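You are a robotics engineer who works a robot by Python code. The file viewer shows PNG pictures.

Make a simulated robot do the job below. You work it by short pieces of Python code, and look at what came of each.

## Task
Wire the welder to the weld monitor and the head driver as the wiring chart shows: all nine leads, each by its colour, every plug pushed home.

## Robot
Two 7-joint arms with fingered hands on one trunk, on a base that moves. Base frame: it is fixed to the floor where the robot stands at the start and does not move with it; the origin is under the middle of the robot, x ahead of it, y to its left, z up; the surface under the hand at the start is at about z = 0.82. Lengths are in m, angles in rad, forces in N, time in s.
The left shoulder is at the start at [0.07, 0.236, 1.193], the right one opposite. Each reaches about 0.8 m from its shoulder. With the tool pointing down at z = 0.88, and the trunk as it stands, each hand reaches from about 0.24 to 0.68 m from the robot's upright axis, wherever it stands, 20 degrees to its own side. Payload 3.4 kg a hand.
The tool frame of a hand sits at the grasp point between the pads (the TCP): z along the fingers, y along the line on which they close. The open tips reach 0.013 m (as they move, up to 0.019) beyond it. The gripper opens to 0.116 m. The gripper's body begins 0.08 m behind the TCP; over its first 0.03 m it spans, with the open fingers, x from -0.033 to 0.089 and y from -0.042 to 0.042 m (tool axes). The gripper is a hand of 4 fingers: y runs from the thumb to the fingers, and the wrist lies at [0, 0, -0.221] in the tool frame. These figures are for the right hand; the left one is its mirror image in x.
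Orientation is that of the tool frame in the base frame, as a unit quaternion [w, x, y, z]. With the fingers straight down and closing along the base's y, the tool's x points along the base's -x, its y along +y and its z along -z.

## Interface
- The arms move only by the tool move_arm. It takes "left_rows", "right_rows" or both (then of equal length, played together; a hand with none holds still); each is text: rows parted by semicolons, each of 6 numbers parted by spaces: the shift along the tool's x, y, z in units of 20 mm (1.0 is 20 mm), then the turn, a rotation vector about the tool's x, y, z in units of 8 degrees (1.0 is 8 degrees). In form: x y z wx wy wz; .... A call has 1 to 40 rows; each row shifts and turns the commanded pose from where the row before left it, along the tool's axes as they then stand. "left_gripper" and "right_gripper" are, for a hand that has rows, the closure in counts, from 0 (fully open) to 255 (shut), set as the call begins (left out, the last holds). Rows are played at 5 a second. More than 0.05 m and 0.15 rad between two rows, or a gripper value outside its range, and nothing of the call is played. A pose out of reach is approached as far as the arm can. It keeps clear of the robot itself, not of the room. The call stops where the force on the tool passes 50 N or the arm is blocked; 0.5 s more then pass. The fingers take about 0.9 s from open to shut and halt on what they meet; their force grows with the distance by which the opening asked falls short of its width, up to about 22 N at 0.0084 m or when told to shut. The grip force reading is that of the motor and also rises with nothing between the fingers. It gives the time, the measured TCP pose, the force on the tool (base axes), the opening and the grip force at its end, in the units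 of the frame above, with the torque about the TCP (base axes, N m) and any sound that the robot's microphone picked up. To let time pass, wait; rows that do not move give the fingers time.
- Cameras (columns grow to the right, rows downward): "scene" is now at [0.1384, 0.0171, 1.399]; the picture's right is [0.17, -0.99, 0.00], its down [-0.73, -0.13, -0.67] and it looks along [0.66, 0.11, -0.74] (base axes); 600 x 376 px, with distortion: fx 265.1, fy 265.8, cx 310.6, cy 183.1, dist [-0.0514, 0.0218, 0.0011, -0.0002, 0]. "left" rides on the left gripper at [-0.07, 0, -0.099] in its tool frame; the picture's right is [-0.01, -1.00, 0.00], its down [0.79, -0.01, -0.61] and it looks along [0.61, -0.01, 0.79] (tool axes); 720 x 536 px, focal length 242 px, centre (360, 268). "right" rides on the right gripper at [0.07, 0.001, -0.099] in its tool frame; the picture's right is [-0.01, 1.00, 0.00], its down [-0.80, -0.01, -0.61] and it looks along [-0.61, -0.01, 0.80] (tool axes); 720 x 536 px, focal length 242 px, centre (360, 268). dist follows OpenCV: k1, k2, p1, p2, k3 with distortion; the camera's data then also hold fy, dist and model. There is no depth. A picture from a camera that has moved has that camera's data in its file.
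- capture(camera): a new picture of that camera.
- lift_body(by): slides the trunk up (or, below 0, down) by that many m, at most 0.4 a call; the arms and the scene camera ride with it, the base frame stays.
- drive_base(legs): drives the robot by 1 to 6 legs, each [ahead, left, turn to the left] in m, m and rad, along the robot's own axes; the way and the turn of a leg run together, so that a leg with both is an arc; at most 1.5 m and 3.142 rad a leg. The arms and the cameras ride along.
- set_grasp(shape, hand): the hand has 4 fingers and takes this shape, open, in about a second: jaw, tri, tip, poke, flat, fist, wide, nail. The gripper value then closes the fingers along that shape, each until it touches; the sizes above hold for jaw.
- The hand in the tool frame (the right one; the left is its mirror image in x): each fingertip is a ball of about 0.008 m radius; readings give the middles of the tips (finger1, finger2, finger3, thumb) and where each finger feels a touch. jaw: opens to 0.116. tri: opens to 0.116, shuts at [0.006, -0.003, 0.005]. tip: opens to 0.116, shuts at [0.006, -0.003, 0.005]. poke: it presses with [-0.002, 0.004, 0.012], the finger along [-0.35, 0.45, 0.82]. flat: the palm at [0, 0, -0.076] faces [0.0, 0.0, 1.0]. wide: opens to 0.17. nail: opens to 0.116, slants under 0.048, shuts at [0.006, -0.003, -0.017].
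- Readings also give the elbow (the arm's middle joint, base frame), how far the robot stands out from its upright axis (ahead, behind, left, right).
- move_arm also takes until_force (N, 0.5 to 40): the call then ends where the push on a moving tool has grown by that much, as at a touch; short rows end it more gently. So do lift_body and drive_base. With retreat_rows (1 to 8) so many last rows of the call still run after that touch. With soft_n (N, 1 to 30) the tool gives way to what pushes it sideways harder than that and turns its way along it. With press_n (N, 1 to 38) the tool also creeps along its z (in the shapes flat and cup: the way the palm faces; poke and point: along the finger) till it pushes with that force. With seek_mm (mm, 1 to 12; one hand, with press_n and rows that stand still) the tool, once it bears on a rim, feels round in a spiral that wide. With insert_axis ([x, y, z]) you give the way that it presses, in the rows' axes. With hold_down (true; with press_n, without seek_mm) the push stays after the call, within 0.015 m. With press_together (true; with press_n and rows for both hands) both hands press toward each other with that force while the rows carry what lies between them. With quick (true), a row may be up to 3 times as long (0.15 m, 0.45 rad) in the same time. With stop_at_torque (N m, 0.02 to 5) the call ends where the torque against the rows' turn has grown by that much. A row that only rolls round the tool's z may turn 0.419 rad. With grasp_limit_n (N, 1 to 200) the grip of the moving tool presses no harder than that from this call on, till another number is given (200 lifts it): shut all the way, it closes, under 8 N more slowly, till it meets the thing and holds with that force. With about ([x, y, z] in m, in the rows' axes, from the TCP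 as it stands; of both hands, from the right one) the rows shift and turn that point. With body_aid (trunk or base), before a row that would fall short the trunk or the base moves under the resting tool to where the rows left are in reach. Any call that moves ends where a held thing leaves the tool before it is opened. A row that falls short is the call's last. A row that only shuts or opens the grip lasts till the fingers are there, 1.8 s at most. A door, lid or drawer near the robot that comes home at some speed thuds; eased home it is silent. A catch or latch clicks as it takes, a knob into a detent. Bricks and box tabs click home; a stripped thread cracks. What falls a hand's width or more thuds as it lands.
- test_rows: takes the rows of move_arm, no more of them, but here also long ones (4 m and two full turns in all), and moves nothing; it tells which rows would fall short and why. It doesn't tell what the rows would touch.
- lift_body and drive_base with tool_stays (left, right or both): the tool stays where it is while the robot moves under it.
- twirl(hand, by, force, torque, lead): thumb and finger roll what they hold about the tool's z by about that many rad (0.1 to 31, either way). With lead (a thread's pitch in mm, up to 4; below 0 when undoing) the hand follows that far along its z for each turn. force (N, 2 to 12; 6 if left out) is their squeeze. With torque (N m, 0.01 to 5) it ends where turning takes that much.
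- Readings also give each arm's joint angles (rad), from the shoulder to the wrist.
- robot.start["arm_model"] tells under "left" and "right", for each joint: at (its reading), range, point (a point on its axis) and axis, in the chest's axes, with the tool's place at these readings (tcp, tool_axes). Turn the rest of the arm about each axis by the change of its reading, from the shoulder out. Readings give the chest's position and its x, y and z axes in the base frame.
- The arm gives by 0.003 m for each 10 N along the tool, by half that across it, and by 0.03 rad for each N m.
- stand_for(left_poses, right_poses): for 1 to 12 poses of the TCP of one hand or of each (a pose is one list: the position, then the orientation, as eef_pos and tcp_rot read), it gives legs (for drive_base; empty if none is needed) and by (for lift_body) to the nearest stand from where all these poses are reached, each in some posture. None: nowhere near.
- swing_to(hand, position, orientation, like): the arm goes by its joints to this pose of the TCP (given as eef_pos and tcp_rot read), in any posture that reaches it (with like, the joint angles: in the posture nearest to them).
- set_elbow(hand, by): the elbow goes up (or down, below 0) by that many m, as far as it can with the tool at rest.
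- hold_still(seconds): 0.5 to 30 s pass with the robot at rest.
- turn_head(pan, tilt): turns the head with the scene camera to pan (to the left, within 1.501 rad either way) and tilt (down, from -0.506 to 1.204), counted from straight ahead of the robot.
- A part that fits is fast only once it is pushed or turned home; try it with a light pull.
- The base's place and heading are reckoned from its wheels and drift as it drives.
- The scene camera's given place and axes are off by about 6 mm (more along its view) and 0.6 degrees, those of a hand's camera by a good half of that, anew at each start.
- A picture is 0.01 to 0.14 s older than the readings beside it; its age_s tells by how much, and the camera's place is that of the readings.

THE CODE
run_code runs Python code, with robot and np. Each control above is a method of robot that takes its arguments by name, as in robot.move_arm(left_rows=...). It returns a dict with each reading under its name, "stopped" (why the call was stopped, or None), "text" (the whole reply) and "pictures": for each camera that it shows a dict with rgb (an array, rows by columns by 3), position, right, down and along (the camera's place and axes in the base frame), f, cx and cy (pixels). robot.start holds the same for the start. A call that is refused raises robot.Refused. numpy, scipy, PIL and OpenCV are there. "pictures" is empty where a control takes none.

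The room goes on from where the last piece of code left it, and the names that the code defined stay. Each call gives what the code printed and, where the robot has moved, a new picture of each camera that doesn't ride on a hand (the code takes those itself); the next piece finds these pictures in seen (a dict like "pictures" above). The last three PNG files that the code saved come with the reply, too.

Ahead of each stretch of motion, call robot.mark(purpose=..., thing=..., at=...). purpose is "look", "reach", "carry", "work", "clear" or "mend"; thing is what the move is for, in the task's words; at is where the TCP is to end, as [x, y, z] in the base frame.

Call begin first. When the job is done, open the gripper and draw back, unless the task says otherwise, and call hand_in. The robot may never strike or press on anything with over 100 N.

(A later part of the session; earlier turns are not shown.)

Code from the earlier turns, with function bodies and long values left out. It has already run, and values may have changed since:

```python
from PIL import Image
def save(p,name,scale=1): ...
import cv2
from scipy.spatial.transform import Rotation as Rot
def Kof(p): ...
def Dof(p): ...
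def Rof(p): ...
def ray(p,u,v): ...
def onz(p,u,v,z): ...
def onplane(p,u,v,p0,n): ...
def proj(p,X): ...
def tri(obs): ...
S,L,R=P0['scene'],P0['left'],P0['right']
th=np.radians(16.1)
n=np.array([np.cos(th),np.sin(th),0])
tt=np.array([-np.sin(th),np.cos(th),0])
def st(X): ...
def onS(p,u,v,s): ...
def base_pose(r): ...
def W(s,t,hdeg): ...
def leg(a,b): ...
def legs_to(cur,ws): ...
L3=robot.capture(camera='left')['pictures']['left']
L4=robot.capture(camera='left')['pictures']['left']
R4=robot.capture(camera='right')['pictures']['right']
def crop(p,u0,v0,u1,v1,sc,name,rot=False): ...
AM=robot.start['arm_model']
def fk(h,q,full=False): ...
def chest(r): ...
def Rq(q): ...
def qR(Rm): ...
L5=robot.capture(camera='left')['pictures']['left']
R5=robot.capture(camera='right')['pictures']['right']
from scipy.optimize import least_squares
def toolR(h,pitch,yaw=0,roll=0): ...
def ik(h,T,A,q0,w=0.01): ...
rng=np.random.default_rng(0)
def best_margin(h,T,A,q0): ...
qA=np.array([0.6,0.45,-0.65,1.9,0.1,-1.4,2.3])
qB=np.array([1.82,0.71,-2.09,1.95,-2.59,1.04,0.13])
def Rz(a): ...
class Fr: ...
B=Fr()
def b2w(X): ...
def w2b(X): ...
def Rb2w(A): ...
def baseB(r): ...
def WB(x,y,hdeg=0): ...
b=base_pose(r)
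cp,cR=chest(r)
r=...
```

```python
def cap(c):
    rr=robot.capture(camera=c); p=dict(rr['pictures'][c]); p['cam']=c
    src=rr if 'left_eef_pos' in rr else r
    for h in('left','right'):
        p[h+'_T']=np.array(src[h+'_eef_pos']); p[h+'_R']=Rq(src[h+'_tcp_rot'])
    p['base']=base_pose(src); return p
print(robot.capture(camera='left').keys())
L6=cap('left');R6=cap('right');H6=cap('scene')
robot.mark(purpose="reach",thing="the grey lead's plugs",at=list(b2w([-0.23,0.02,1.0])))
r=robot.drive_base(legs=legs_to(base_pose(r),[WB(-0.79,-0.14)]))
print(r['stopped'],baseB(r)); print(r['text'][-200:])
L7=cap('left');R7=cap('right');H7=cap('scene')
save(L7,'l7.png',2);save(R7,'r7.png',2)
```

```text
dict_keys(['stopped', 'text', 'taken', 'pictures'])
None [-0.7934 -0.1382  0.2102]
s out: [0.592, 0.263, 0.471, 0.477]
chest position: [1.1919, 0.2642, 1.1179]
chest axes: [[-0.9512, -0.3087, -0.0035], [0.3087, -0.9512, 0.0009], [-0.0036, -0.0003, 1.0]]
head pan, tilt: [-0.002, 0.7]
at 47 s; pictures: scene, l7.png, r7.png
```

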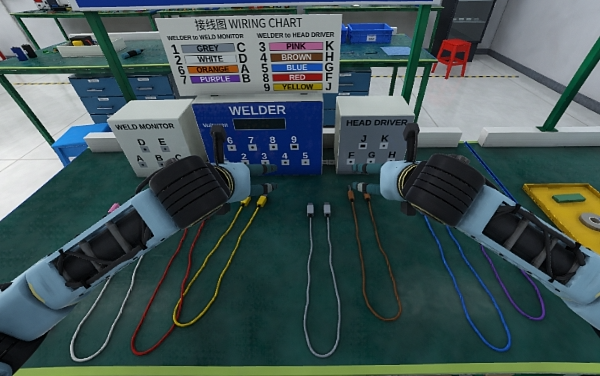

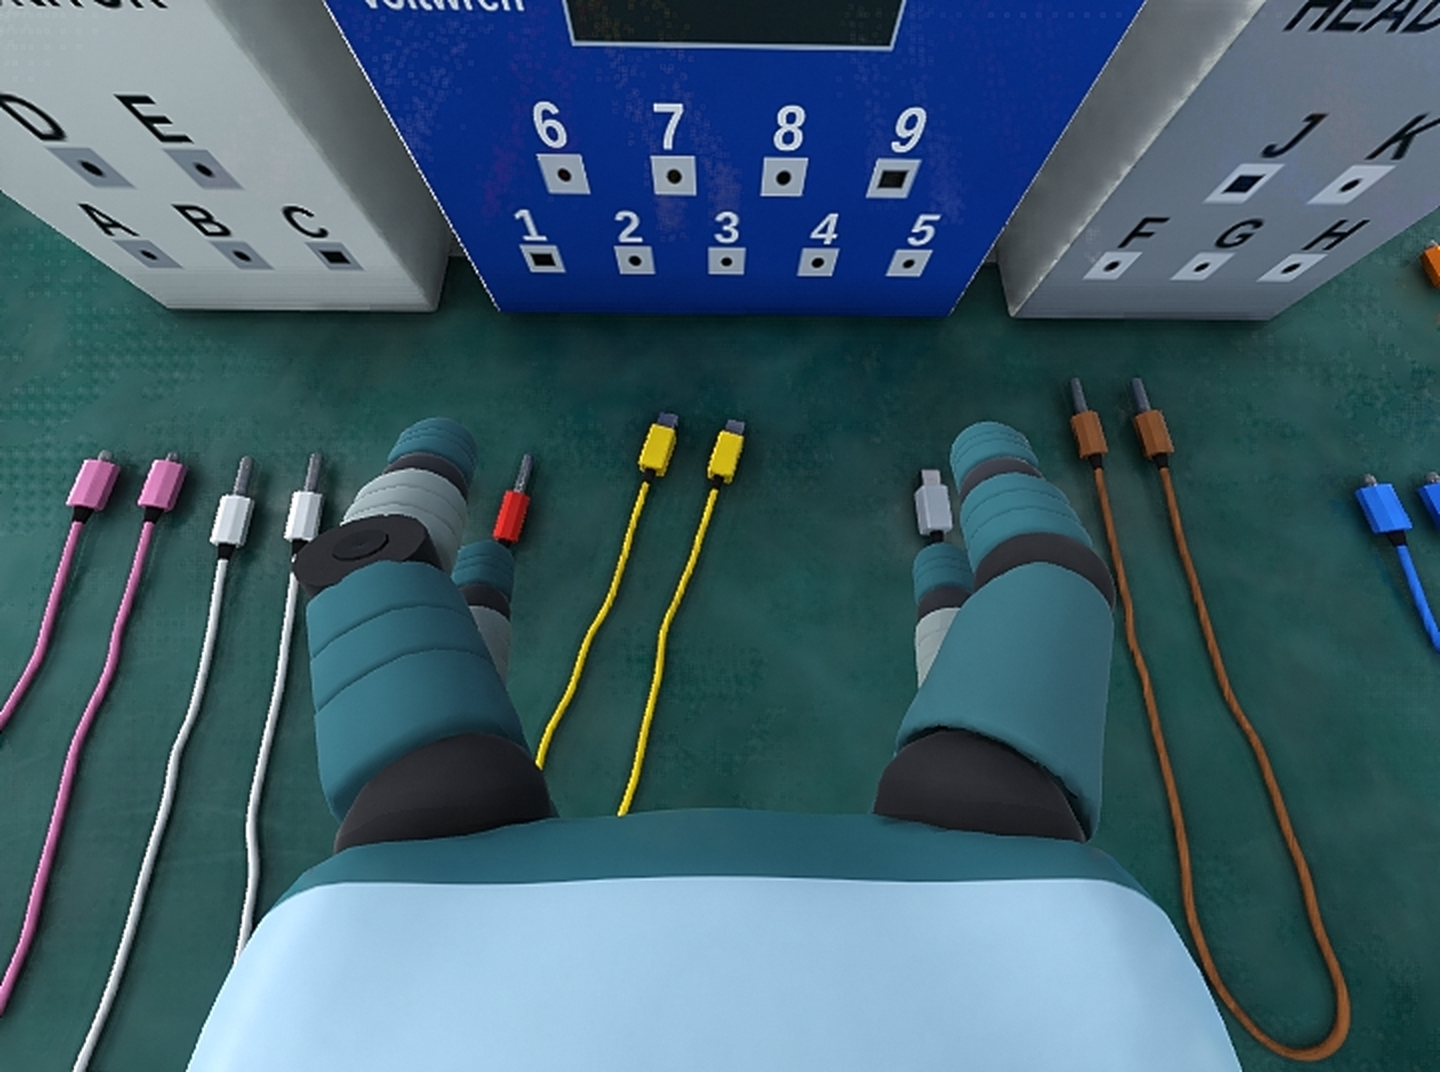

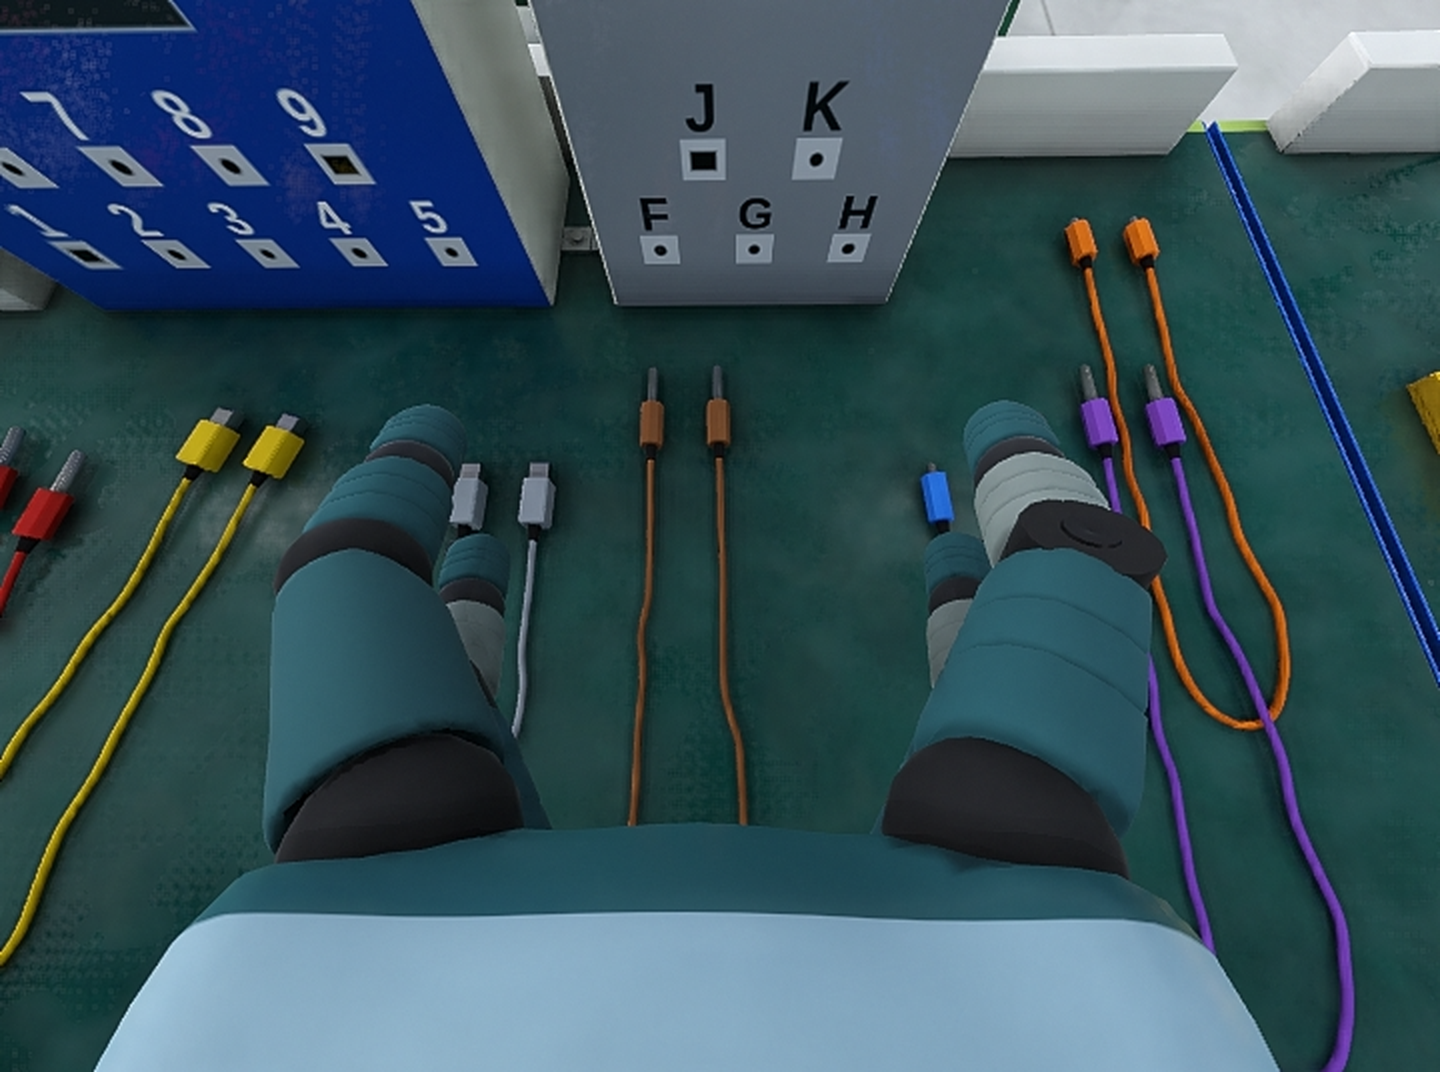

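```python
mL7={'1':(543,259),'2':(635,261),'3':(726,261),'4':(818,262),'5':(908,263),'6':(564,175),'7':(674,177),'8':(783,178),'9':(892,179),'A':(149,254),'B':(243,255),'C':(336,257),'D':(92,168),'E':(204,169),'F':(1112,265),'G':(1202,266),'H':(1291,267),'J':(1243,184),'K':(1350,184)}
mR7={'1':(87,254),'2':(177,254),'3':(268,253),'4':(359,252),'5':(451,252),'7':(120,166),'8':(230,165),'9':(339,164),'F':(660,250),'G':(754,249),'H':(848,248),'J':(703,160),'K':(816,159)}
for k in mR7:
    X,e=tri([(L7,mL7[k][0]/2-.25,mL7[k][1]/2-.25),(R7,mR7[k][0]/2-.25,mR7[k][1]/2-.25)]); print(k,w2b(X),e)
for k in 'ABCDE': print(k,w2b(onplane(L7,mL7[k][0]/2-.25,mL7[k][1]/2-.25,B.o,Rz(B.h)[:,0])))
for p in (L,L3,L4,L5,L6,L7,R,R4,R5,R6,R7):
    if 'cam' in p:
        h=p['cam']; print(h,p[h+'_R'].T@(p['position']-p[h+'_T']),Rot.from_matrix(p[h+'_R'].T@Rof(p)).as_rotvec())
print(robot.capture(camera='left')['text'])
save(L6,'l6.png',1.5);save(R6,'r6.png',1.5)
```

```text
1 [-0.0005  0.1298  0.8681] [0.004, 0.004]
2 [-0.0013  0.0696  0.8683] [0.0041, 0.0041]
3 [-0.0005  0.0101  0.868 ] [0.0039, 0.0039]
4 [-0.0008 -0.0502  0.8683] [0.0039, 0.0039]
5 [ 0.0001 -0.1097  0.8673] [0.0038, 0.0038]
7 [-0.002   0.0394  0.9239] [0.0043, 0.0043]
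8 [-0.0013 -0.0201  0.9234] [0.0042, 0.0042]
9 [-0.0014 -0.0798  0.9236] [0.0041, 0.0041]
F [ 0.002  -0.2462  0.8658] [0.0038, 0.0038]
G [ 0.0034 -0.3078  0.8646] [0.0039, 0.0039]
H [ 0.005  -0.3698  0.8633] [0.004, 0.004]
J [ 0.0019 -0.2768  0.9212] [0.0044, 0.0044]
K [ 0.0037 -0.3384  0.9202] [0.0041, 0.0041]
A [-0.      0.3901  0.8626]
B [-0.      0.3285  0.8627]
C [0.     0.268  0.8619]
D [0.     0.3595 0.9182]
E [0.     0.2981 0.9184]
left [-0.0711 -0.0001 -0.0981] [-0.5083  0.5142 -1.5184]
left [-0.0707  0.0004 -0.0998] [-0.5091  0.5103 -1.5187]
right [ 0.0695  0.002  -0.0993] [-0.5101 -0.5112  1.52  ]
right [ 0.069   0.0007 -0.0984] [-0.5073 -0.514   1.5179]
taken
at 47 s; pictures: l6.png, r6.png
```

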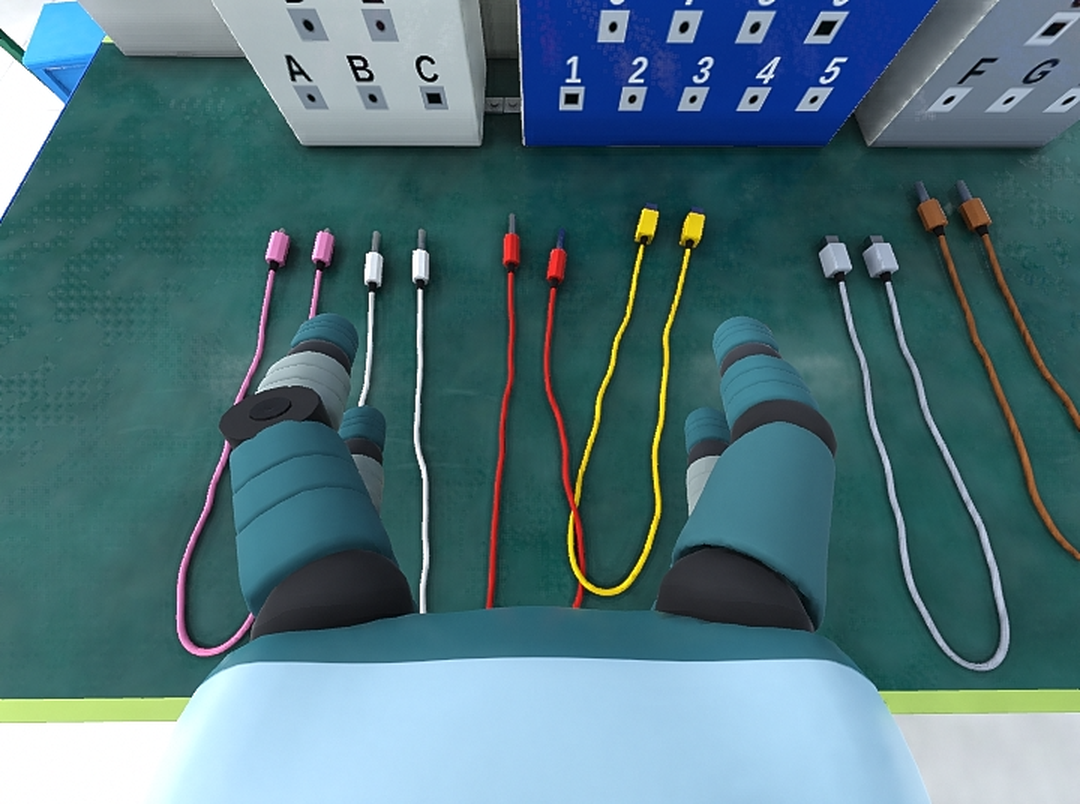

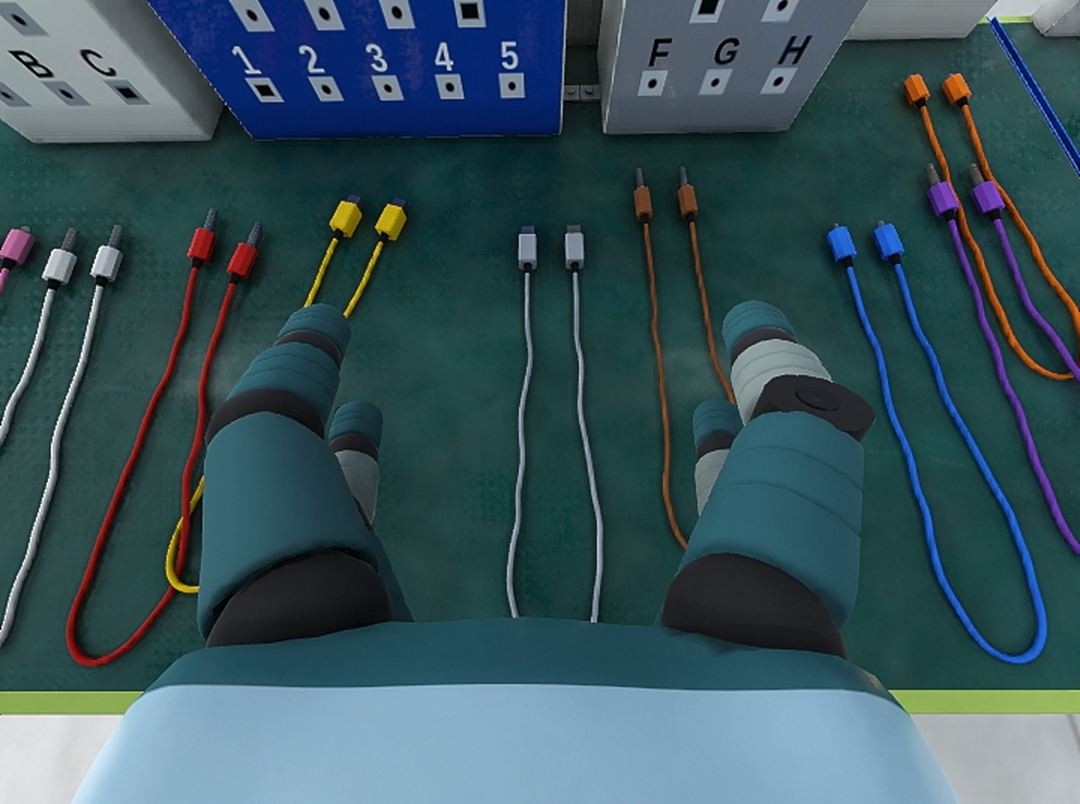

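```python
ZL=0.865
MAP={}
def mkmap(yM=0.32,yD=-0.32,xM=0,xD=0,zl=ZL,dz=0.055):
    M={}
    for i,k in enumerate('12345'): M[k]=np.array([0,0.12-0.06*i,zl])
    for i,k in enumerate('6789'): M[k]=np.array([0,0.09-0.06*i,zl+dz])
    for i,k in enumerate('ABC'): M[k]=np.array([xM,yM+0.06-0.06*i,zl])
    for i,k in enumerate('DE'): M[k]=np.array([xM,yM+0.03-0.06*i,zl+dz])
    for i,k in enumerate('FGH'): M[k]=np.array([xD,yD+0.06-0.06*i,zl])
    for i,k in enumerate('JK'): M[k]=np.array([xD,yD+0.03-0.06*i,zl+dz])
    return M
MAP=mkmap()
def withpose(p,pos,Rm):
    q=dict(p); q['position']=np.array(pos); q['right'],q['down'],q['along']=Rm[:,0],Rm[:,1],Rm[:,2]; return q
def orth(Rm): return Rot.from_matrix(Rm).as_matrix()
def inB(p): return withpose(p,w2b(p['position']),Rz(-B.h)@orth(Rof(p)))
def rectify(p,X,half=0.016,res=0.0002,e1=(0,-1,0),e2=(0,0,-1)):
    g=np.arange(-half,half+1e-9,res); a,b_=np.meshgrid(g,g)
    pts=X+a[...,None]*np.array(e1)+b_[...,None]*np.array(e2)
    uv=proj(p,pts.reshape(-1,3)).reshape(*a.shape,2).astype(np.float32)
    return cv2.remap(p['rgb'],uv[...,0],uv[...,1],cv2.INTER_LINEAR,borderValue=(255,0,255)).astype(float),a,b_,uv
def detect(p,k,X=None,it=4):
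    X=np.array(MAP[k] if X is None else X,float); sq=k in '19CJ'
    for i in range(it):
        im,a,b_,uv=rectify(p,X,0.013); g=im.mean(2)
        if uv[...,0].min()<0 or uv[...,1].min()<0 or uv[...,0].max()>p['rgb'].shape[1]-1 or uv[...,1].max()>p['rgb'].shape[0]-1: return None
        if sq: rr=np.maximum(abs(a)/0.0098,abs(b_)/0.0092)
        else: rr=np.hypot(a,b_)/0.0075
        ring=(rr>0.95)&(rr<1.2); bg=np.median(g[ring]); lo=np.percentile(g[rr<1],3)
        w=np.clip(((bg-g)/(bg-lo+1e-6)-0.25)/0.5,0,1)*(rr<1)
        if w.sum()<20: return None
        X=X+np.array([0,-(w*a).sum()/w.sum(),-(w*b_).sum()/w.sum()])
    area=w.sum()*0.0002**2
    return dict(uv=proj(p,X)[0],area=area,ringsd=g[ring].std()/bg,con=(bg-lo)/bg,X=X)
def pnp(p,obs,prior=(0.004,0.01),sig=0.25):
    ks=list(obs); X=np.array([MAP[k] for k in ks]); uv=np.array([obs[k] for k in ks]); R0=orth(Rof(p)); p0=np.array(p['position'])
    def mk(x): return withpose(p,p0+x[:3],Rot.from_rotvec(x[3:]).as_matrix()@R0)
    def f(x): return np.r_[((proj(mk(x),X)-uv)/sig).ravel(),x[:3]/prior[0],x[3:]/prior[1]]
    s=least_squares(f,np.zeros(6),x_scale=0.01,loss='soft_l1',f_scale=1.5); q=mk(s.x); return q,s.x,proj(q,X)-uv
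def detect_all(p,keys=None):
    out={}
    for k in (keys or MAP):
        if (MAP[k]-p['position'])@p['along']<0.03: continue
        d=detect(p,k)
        if d and d['ringsd']<0.16 and d['con']>0.45: out[k]=d
    return out
mL6={'A':(311,97),'B':(373,97),'C':(434,98),'1':(572,98),'2':(632,98),'3':(693,99),'4':(753,99),'5':(814,99),'6':(612,26),'9':(826,28),'F':(949,99),'G':(1009,99)}
mR6={'B':(66,93),'C':(127,92),'1':(264,90),'2':(326,89),'3':(387,88),'4':(449,87),'5':(512,85),'F':(653,83),'G':(716,82),'H':(779,80),'9':(470,11)}
OBS=[]
for p,m,sc,stn in((L7,mL7,2,1),(R7,mR7,2,1),(L6,mL6,1.5,0),(R6,mR6,1.5,0)):
    q,x,e=pnp(inB(p),{k:np.array(v)/sc-(1-1/sc)/2 for k,v in m.items()},prior=(0.02,0.03),sig=0.6)
    D=detect_all(q); q,x,e=pnp(inB(p),{k:d['uv'] for k,d in D.items()},prior=(0.02,0.03))
    print(p['cam'],x,list(D),np.abs(e).max(),e.std()); print({k:round(np.sqrt(d['area'])*1000,1) for k,d in D.items()})
    OBS.append((p,{k:d['uv'] for k,d in D.items()},stn,q))
q=OBS[0][3]; Image.fromarray(np.hstack([rectify(q,MAP[k],0.02)[0] for k in '1239C']).astype('uint8')).save('c1.png')
```

```text
left [-0.0051 -0.0076 -0.0011 -0.0044 -0.0175 -0.0043] ['2', '3', '4', '5', '6', '7', '8', '9', 'A', 'B', 'C', 'D', 'E', 'F', 'G', 'H', 'J', 'K'] 1.5133497585900955 0.5516471662544525
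{'2': np.float64(6.7), '3': np.float64(5.9), '4': np.float64(6.7), '5': np.float64(5.9), '6': np.float64(6.0), '7': np.float64(6.8), '8': np.float64(6.8), '9': np.float64(11.3), 'A': np.float64(5.7), 'B': np.float64(6.6), 'C': np.float64(10.9), 'D': np.float64(6.7), 'E': np.float64(5.8), 'F': np.float64(6.5), 'G': np.float64(5.8), 'H': np.float64(6.7), 'J': np.float64(11.1), 'K': np.float64(5.9)}
right [-0.004  -0.0134 -0.0076  0.003  -0.0071  0.0019] ['2', '3', '4', '5', '7', '8', 'F', 'G', 'H', 'J', 'K'] 1.6048970974096335 0.51281002334219
{'2': np.float64(6.7), '3': np.float64(5.9), '4': np.float64(6.7), '5': np.float64(5.9), '7': np.float64(6.8), '8': np.float64(6.8), 'F': np.float64(6.7), 'G': np.float64(5.9), 'H': np.float64(6.6), 'J': np.float64(11.3), 'K': np.float64(5.9)}
left [-0.0121 -0.001  -0.0067 -0.0054 -0.0253 -0.0036] ['2', '3', '4', '5', '6', '7', '8', '9', 'A', 'B', 'C', 'D', 'E', 'F', 'G'] 1.3249345566622424 0.4937979907236873
{'2': np.float64(6.8), '3': np.float64(5.9), '4': np.float64(6.6), '5': np.float64(5.9), '6': np.float64(6.0), '7': np.float64(6.8), '8': np.float64(6.9), '9': np.float64(11.3), 'A': np.float64(5.7), 'B': np.float64(6.6), 'C': np.float64(11.0), 'D': np.float64(6.7), 'E': np.float64(6.0), 'F': np.float64(6.7), 'G': np.float64(5.9)}
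right [-0.0048 -0.0075 -0.0026  0.0049  0.005   0.0096] ['2', '3', '4', '5', 'B', 'C', 'F', 'G', 'H'] 1.1530386026751103 0.4416275714129321
{'2': np.float64(6.7), '3': np.float64(5.9), '4': np.float64(6.8), '5': np.float64(6.0), 'B': np.float64(6.5), 'C': np.float64(10.9), 'F': np.float64(6.7), 'G': np.float64(5.9), 'H': np.float64(6.7)}
at 47 s; pictures: c1.png
```

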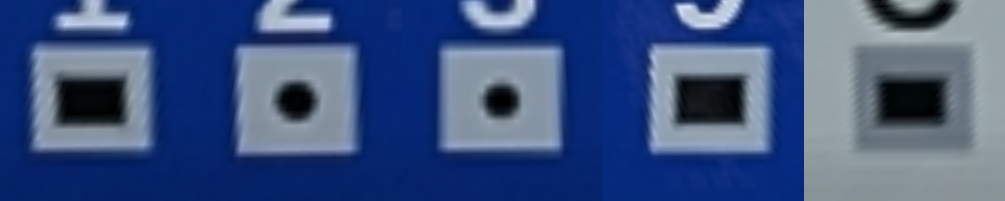

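```python
def detect(p,k,X=None,it=4):
    X=np.array(MAP[k] if X is None else X,float); sq=k in '19CJ'
    for i in range(it):
        im,a,b_,uv=rectify(p,X,0.012); g=im.mean(2)
        if uv[...,0].min()<0 or uv[...,1].min()<0 or uv[...,0].max()>p['rgb'].shape[1]-1 or uv[...,1].max()>p['rgb'].shape[0]-1: return None
        if sq: rr=np.maximum(abs(a)/0.0090,abs(b_)/0.0072)
        else: rr=np.hypot(a,b_)/0.0070
        ring=(rr>0.95)&(rr<1.15); bg=np.median(g[ring]); lo=np.percentile(g[rr<1],3)
        w=np.clip(((bg-g)/(bg-lo+1e-6)-0.3)/0.4,0,1)*(rr<1)
        if w.sum()<20: return None
        X=X+np.array([0,-(w*a).sum()/w.sum(),-(w*b_).sum()/w.sum()])
    area=w.sum()*0.0002**2
    return dict(uv=proj(p,X)[0],area=area,ringsd=g[ring].std()/bg,con=(bg-lo)/bg,X=X)
def run_ba(OBS,nst,verbose=True):
    # map: yM,yD,xM,xD,zl,dz,yawM,yawD ; cams 2x6 ; stations 3 each ; per picture noise 6
    def mp(x):
        M=mkmap(*x[:6])
        for ks,c,yw in(('ABCDE',x[0],x[6]),('FGHJK',x[1],x[7])):
            for k in ks: M[k][0]-=yw*(M[k][1]-c)
        return M
    def pose(x,i):
        p,ob,s_,q=OBS[i]; pb=p['inB0']; c=x[8:14] if p['cam']=='left' else x[14:20]; sx=x[20+3*s_:23+3*s_]; nz=x[20+3*nst+6*i:26+3*nst+6*i]
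        R0=Rof(pb); pos=pb['position']+R0@c[:3]+nz[:3]; Rm=Rot.from_rotvec(nz[3:]).as_matrix()@R0@Rot.from_rotvec(c[3:]).as_matrix()
        return withpose(pb,Rz(sx[2])@pos+np.array([sx[0],sx[1],0]),Rz(sx[2])@Rm)
    def f(x):
        M=mp(x); o=[]
        for i,(p,ob,s_,q) in enumerate(OBS):
            o.append(((proj(pose(x,i),np.array([M[k] for k in ob]))-np.array(list(ob.values())))/0.15).ravel())
            nz=x[20+3*nst+6*i:26+3*nst+6*i]; o.append(nz/np.array([.0007]*3+[.002]*3))
        o.append(x[8:20]/np.array(([.002]*3+[.004]*3)*2)); o.append(x[6:8]/0.02)
        return np.concatenate(o)
    x0=np.zeros(20+3*nst+6*len(OBS)); x0[:6]=[.32,-.32,0,0,.865,.055]
    s=least_squares(f,x0,x_scale=0.003,loss='soft_l1',f_scale=2); x=s.x
    if verbose:
        print('map',x[:8]);print('camL',x[8:14]);print('camR',x[14:20]);print('st',x[20:20+3*nst].reshape(-1,3));print('nz',x[20+3*nst:].reshape(-1,6))
        M=mp(x); print([round(float((proj(pose(x,i),np.array([M[k] for k in o[1]]))-np.array(list(o[1].values()))).std()),2) for i,o in enumerate(OBS)])
    return x,mp(x),[pose(x,i) for i in range(len(OBS))]
O2=[]
for p,ob,s_,q in OBS:
    p['inB0']=inB(p); O2.append((p,{k:d['uv'] for k,d in detect_all(q).items()},s_,q))
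OBS=O2; print([list(o[1]) for o in OBS])
x,M,PS=run_ba(OBS,2)
```

```text
[['1', '2', '3', '4', '5', '6', '7', '8', '9', 'A', 'B', 'C', 'D', 'E', 'F', 'G', 'H', 'J', 'K'], ['1', '2', '3', '4', '5', '7', '8', '9', 'F', 'G', 'H', 'J', 'K'], ['1', '2', '3', '4', '5', '6', '7', '8', '9', 'A', 'B', 'C', 'D', 'E', 'F', 'G'], ['1', '2', '3', '4', '5', 'B', 'C', 'F', 'G', 'H']]
map [ 0.3149 -0.3151  0.0001 -0.0001  0.8686  0.055  -0.0003 -0.0008]
camL [-0.0001 -0.0005 -0.003   0.0021  0.0045  0.0023]
camR [ 0.0002  0.0005  0.0029 -0.0048 -0.0041 -0.002 ]
st [[-0.0001 -0.0034  0.004 ]
 [ 0.0025 -0.0088 -0.0014]]
nz [[ 0.0001  0.0003  0.0003 -0.0006 -0.0006  0.0006]
 [-0.0001 -0.0003 -0.0004 -0.0004  0.0015 -0.0004]
 [-0.0001 -0.0003  0.     -0.0002  0.     -0.0015]
 [ 0.0001  0.0003  0.0001  0.0011 -0.0004  0.0012]]
[0.03, 0.04, 0.03, 0.02]
at 47 s; pictures: none, as the robot has not moved
```

```python
ZL=0.8686; MAP=mkmap(0.315,-0.315,0,0,ZL,0.055)
CC={'left':x[8:14].copy(),'right':x[14:20].copy()}
def shiftB(sx):
    B.h=B.h-sx[2]; B.o=B.o-Rz(B.h)@np.array([sx[0],sx[1],0])
shiftB(x[23:26]); print(baseB(r))
l7,r7,l6,r6=PS
def zoom(p,X,hw=24,sc=8,pts=None):
    u,v=proj(p,X)[0]; u0,v0=int(round(u))-hw,int(round(v))-hw
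    M=np.array([[sc,0,-u0*sc+(sc-1)/2],[0,sc,-v0*sc+(sc-1)/2]],float)
    im=cv2.warpAffine(p['rgb'],M,(2*hw*sc,2*hw*sc),flags=cv2.INTER_CUBIC)
    if pts is not None:
        for seg in pts:
            uv=proj(p,seg)*sc+M[:,2]; cv2.polylines(im,[np.round(uv*16).astype(np.int32)],False,(255,0,255),1,cv2.LINE_AA,4)
    return im,(u0,v0)
def grid(ims,nc,name):
    while len(ims)%nc: ims=ims+[np.zeros_like(ims[0])]
    Image.fromarray(np.vstack([np.hstack(ims[i:i+nc]) for i in range(0,len(ims),nc)]).astype('uint8')).save(name)
PL={}
for nm,obs in {'greyL':[(l6,835/1.5,260/1.5),(r6,527/1.5,252/1.5),(l7,933/2,510/2)],'greyR':[(l6,881/1.5,259/1.5),(r6,574/1.5,250/1.5),(r7,537/2,502/2)],'brownL':[(l7,1089/2,435/2),(r7,652/2,424/2),(r6,642/1.5,202/1.5)],'brownR':[(l7,1153/2,435/2),(r7,718/2,422/2),(r6,687/1.5,201/1.5)],'blueL':[(l7,1383/2,508/2),(r7,936/2,497/2),(r6,841/1.5,245/1.5)],'yelL':[(l7,659/2,449/2),(r7,208/2,446/2),(l6,647/1.5,225/1.5)],'pinkR':[(l7,163/2,484/2),(l6,323/1.5,248/1.5),(r6,15/1.5,247/1.5)]}.items():
    PL[nm],e=tri(obs); print(nm,PL[nm],e)
ims=[]
for nm,ps in [('greyR',(r7,r6,l6)),('brownL',(r7,l7,l6)),('blueL',(r7,l7,r6))]:
    for p in ps:
        im,o=zoom(p,PL[nm],28,7); ims.append(im); print(nm,o)
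grid(ims,3,'c1.png')
for nm,a,b_ in [('W L',(l7,501/2,311/2),(r7,104/2,308/2)),('W R',(l7,950/2,316/2),(r7,553/2,305/2)),('D L',(l7,1010/2,317/2),(r7,616/2,304/2))]: print(nm,tri([a,b_]))
```

```text
[-0.791  -0.1459  0.1324]
greyL [-0.158  -0.134   0.8267] [0.0005, 0.0006, 0.0001]
greyR [-0.1572 -0.1784  0.8273] [0.0004, 0.0004, 0.0001]
brownL [-0.102  -0.2478  0.8268] [0.0007, 0.0006, 0.0009]
brownR [-0.1016 -0.2917  0.8272] [0.0009, 0.0007, 0.0006]
blueL [-0.1547 -0.4288  0.8265] [0.0003, 0.0005, 0.0006]
yelL [-0.1163  0.044   0.8274] [0.0005, 0.0006, 0.0005]
pinkR [-0.1439  0.3608  0.8269] [0.0007, 0.0005, 0.001]
greyR (240, 223)
greyR (355, 138)
greyR (559, 145)
brownL (298, 184)
brownL (516, 189)
brownL (593, 115)
blueL (440, 221)
blueL (663, 226)
blueL (533, 135)
W L (array([0.0012, 0.1669, 0.8212]), [0.0003, 0.0003])
W R (array([ 0.0005, -0.1701,  0.8214]), [0.0002, 0.0002])
D L (array([ 0.0015, -0.2164,  0.8205]), [0.0005, 0.0005])
at 47 s; pictures: c1.png
```

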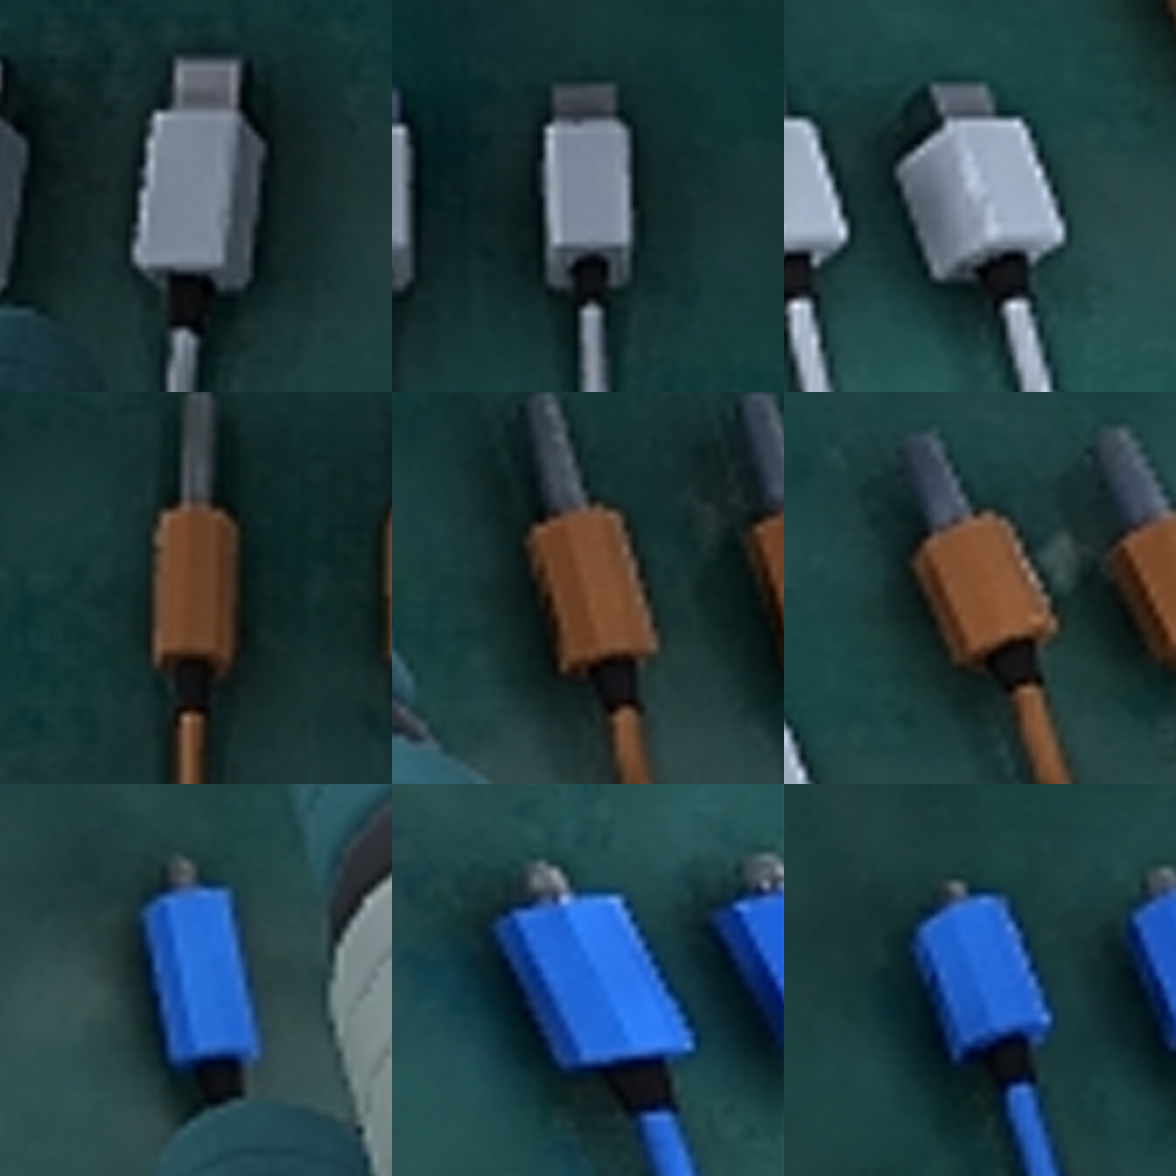

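```python
def zp(o,u,v,sc=7,tile=(0,0)): return (o[0]+(u-tile[0]-(sc-1)/2)/sc,o[1]+(v-tile[1]-(sc-1)/2)/sc)
a=[(153,112),(239,111),(221,270),(134,269),(175,58),(243,58)]
b_=[(549,123),(625,122),(631,248),(549,249),(554,85),(616,85)]
c=[(952,121),(1022,117),(1064,244),(990,251),(930,86),(984,84)]
for i in range(6):
    print(tri([(r7,*zp((240,223),*a[i])),(r6,*zp((355,138),*b_[i],7,(392,0))),(l6,*zp((559,145),*c[i],7,(784,0)))]))
print('bottom',tri([(r7,*zp((240,223),243,291)),(r6,*zp((355,138),628,286,7,(392,0)))]),tri([(r6,*zp((355,138),549,288,7,(392,0))),(l6,*zp((559,145),940,281,7,(784,0)))]))
print('boot end',tri([(r7,*zp((240,223),184,330)),(r6,*zp((355,138),592,303,7,(392,0))),(l6,*zp((559,145),1014,296,7,(784,0)))]))
ims=[]
for p in (r7,l7,r6):
    im,o=zoom(p,PL['brownL']+[0.008,0,0],32,6); ims.append(im); print(o)
for p in (r7,l7,l6):
    im,o=zoom(p,PL['yelL'],32,6); ims.append(im); print(o)
for p,X in ((l6,[-0.395,0.11,.823]),(r7,[-0.25,-0.56,.823]),(r7,[0.03,-0.58,.827])):
    im,o=zoom(p,X,64,3); ims.append(im); print(o)
grid(ims,3,'c1.png')
```

```text
(array([-0.143 , -0.1703,  0.8334]), [0.0001, 0.0001, 0.0001])
(array([-0.1423, -0.1855,  0.8329]), [0.0003, 0.0003, 0.0006])
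(array([-0.1725, -0.1855,  0.8324]), [0.0, 0.0001, 0.0001])
(array([-0.1729, -0.1701,  0.8323]), [0.0007, 0.0006, 0.001])
(array([-0.1311, -0.1718,  0.8305]), [0.0001, 0.0001, 0.0002])
(array([-0.1305, -0.1841,  0.8299]), [0.0003, 0.0004, 0.0003])
bottom (array([-0.173 , -0.1859,  0.8219]), [0.0002, 0.0002]) (array([-0.1728, -0.1701,  0.8211]), [0.0001, 0.0001])
boot end (array([-0.1812, -0.1779,  0.827 ]), [0.0005, 0.0001, 0.0005])
(294, 175)
(511, 180)
(396, 99)
(72, 191)
(297, 193)
(400, 118)
(333, 283)
(530, 263)
(491, 67)
at 47 s; pictures: c1.png
```

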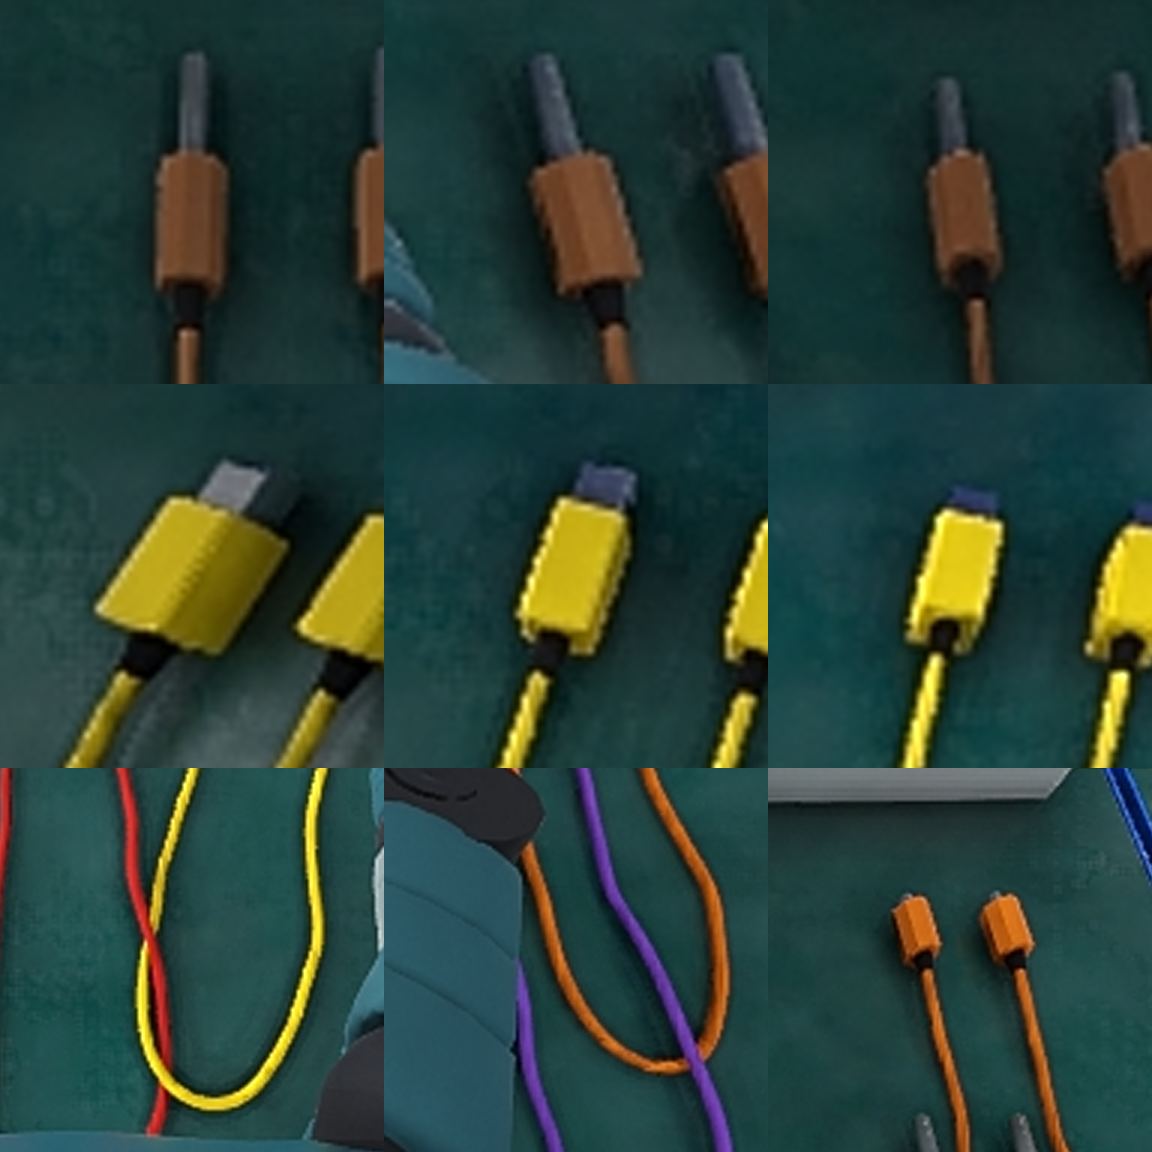

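```python
from scipy.spatial.transform import Slerp
from scipy.interpolate import PchipInterpolator
HANDS=('left','right')
def tcp(h,rr=None):
    rr=rr or r; return w2b(rr[h+'_eef_pos']),Rz(-B.h)@Rq(rr[h+'_tcp_rot'])
def tips(h,rr=None): return np.array((rr or r)[h+'_fingertips'])
def path_len(ps,Rs,v,w):
    d=[max(np.linalg.norm(ps[i+1]-ps[i])/v,np.linalg.norm(Rot.from_matrix(Rs[i].T@Rs[i+1]).as_rotvec())/w,1e-3) for i in range(len(ps)-1)]
    return np.r_[0,np.cumsum(d)]
def sample(ps,Rs,s,N,ease):
    u=np.linspace(0,1,N+1)
    if ease and N>2: u=0.45*u+0.55*(u*u*(3-2*u))
    u=np.clip(u*s[-1],0,s[-1])
    return PchipInterpolator(s,np.array(ps))(u),Slerp(s,Rot.from_matrix(np.array(Rs)))(u).as_matrix()
def rows_of(P,A):
    out=[]
    for i in range(len(P)-1):
        d=A[i].T@(P[i+1]-P[i])/0.02; w=np.degrees(Rot.from_matrix(A[i].T@A[i+1]).as_rotvec())/8
        out.append(' '.join('%.4f'%v for v in np.r_[d,w]))
    return out
ZR='0 0 0 0 0 0'
def plan(left=None,right=None,v=0.03,w=0.10,N=None,ease=True,pad=0):
    D={}
    for h,wp in(('left',left),('right',right)):
        if wp is None: continue
        T,A=tcp(h); ps=[T]+[np.array(a[0],float) for a in wp]; Rs=[A]
        for a in wp: Rs.append(Rs[-1] if a[1] is None else a[1])
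        D[h]=(ps,Rs,path_len(ps,Rs,v,w))
    N=N or int(max(1,np.ceil(max(d[2][-1] for d in D.values())*(1.1 if ease else 1)-1e-6)))
    return {h+'_rows':'; '.join(rows_of(*sample(*D[h],N,ease))+[ZR]*pad) for h in D}
def show(hs=HANDS):
    print('t',r.get('clock'),'stopped',r['stopped'])
    known=set(robot.start.keys())
    for k,v_ in r.items():
        if k not in known and k not in('pictures','text'): print('  ',k,':',v_)
    for h in hs:
        T,A=tcp(h); print('  ',h,T,'F',(Rz(-B.h)@np.array(r[h+'_contact_force'])).round(1),'w',r[h+'_width'],'gf',r[h+'_finger_force'],'q',np.round(r[h+'_joint angles'],2),'elb z',r[h+'_elbow'][2])
def go(left=None,right=None,v=0.03,w=0.10,N=None,ease=True,pad=0,lg=None,rg=None,test=True,quiet=False,**kw):
    global r
    a=plan(left,right,v,w,N,ease,pad)
    if test:
        t=robot.test_rows(**a)
        if not test_ok(t): print('TEST',t['text']); raise RuntimeError('rows fall short')
    if lg is not None: a['left_gripper']=int(lg)
    if rg is not None: a['right_gripper']=int(rg)
    r=robot.move_arm(**a,**kw)
    if not quiet: show([h for h,wp in(('left',left),('right',right)) if wp is not None])
    return r
def mark(purpose,thing,at): robot.mark(purpose=purpose,thing=thing,at=[float(v) for v in b2w(at)])
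tl=[([-0.185,-0.134,0.89],toolR('left',55))]; tr=[([-0.20,-0.30,0.95],toolR('right',55))]
t=robot.test_rows(**plan(tl,tr)); print({k:v for k,v in t.items() if k!='pictures'})
```

```text
{'stopped': None, 'text': 'every row is in reach\nleft fingertips at the last pose, as now bent (base frame): [[0.628, 0.001, 0.904], [0.648, 0.008, 0.873], [0.608, 0.133, 0.873], [0.587, 0.127, 0.904]]\nright fingertips at the last pose, as now bent (base frame): [[0.551, 0.289, 0.962], [0.572, 0.295, 0.931], [0.612, 0.17, 0.931], [0.592, 0.163, 0.962]]', 'every row is in reach': '', 'left fingertips at the last pose, as now bent (base frame)': [[0.628, 0.001, 0.904], [0.648, 0.008, 0.873], [0.608, 0.133, 0.873], [0.587, 0.127, 0.904]], 'right fingertips at the last pose, as now bent (base frame)': [[0.551, 0.289, 0.962], [0.572, 0.295, 0.931], [0.612, 0.17, 0.931], [0.592, 0.163, 0.962]]}
at 47 s; pictures: scene
```

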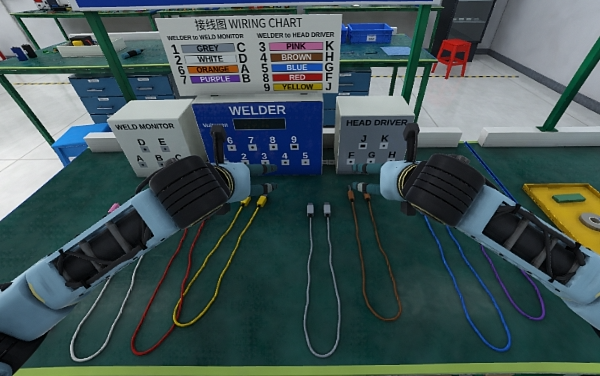

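```python
def test_ok(t): return 'every row is in reach' in t['text']
mark("reach","the grey lead's left plug",tl[0][0])
go(tl,tr,lg=180)
print(r['left_fingertips'])
L8=cap('left');R8=cap('right');save(L8,'l.png',2);save(R8,'r.png',2)
```

```text
t 49.7 stopped None
   left joints allow a turn about the tool's z of : [6.283, -0.698]
   right joints allow a turn about the tool's z of : [1.222, -6.283]
   left [-0.1849 -0.1341  0.8929] F [ 0.6 -0.1 -0.1] w 0.0332 gf 0.1 q [ 0.87  0.23 -1.1   1.67  0.02 -1.42  2.68] elb z 0.9487
   right [-0.2012 -0.2987  0.9504] F [-0.4 -1.  -0.2] w 0.1159 gf 0.0 q [ 0.86  0.72 -0.91  2.05  0.33 -1.4   2.58] elb z 0.9869
[[-0.0188, 0.025, 0.0055], [0.0191, 0.0248, 0.0047], [0.0188, -0.0253, 0.0048], [-0.019, -0.0255, 0.0046]]
at 50 s; pictures: scene, l.png, r.png
```

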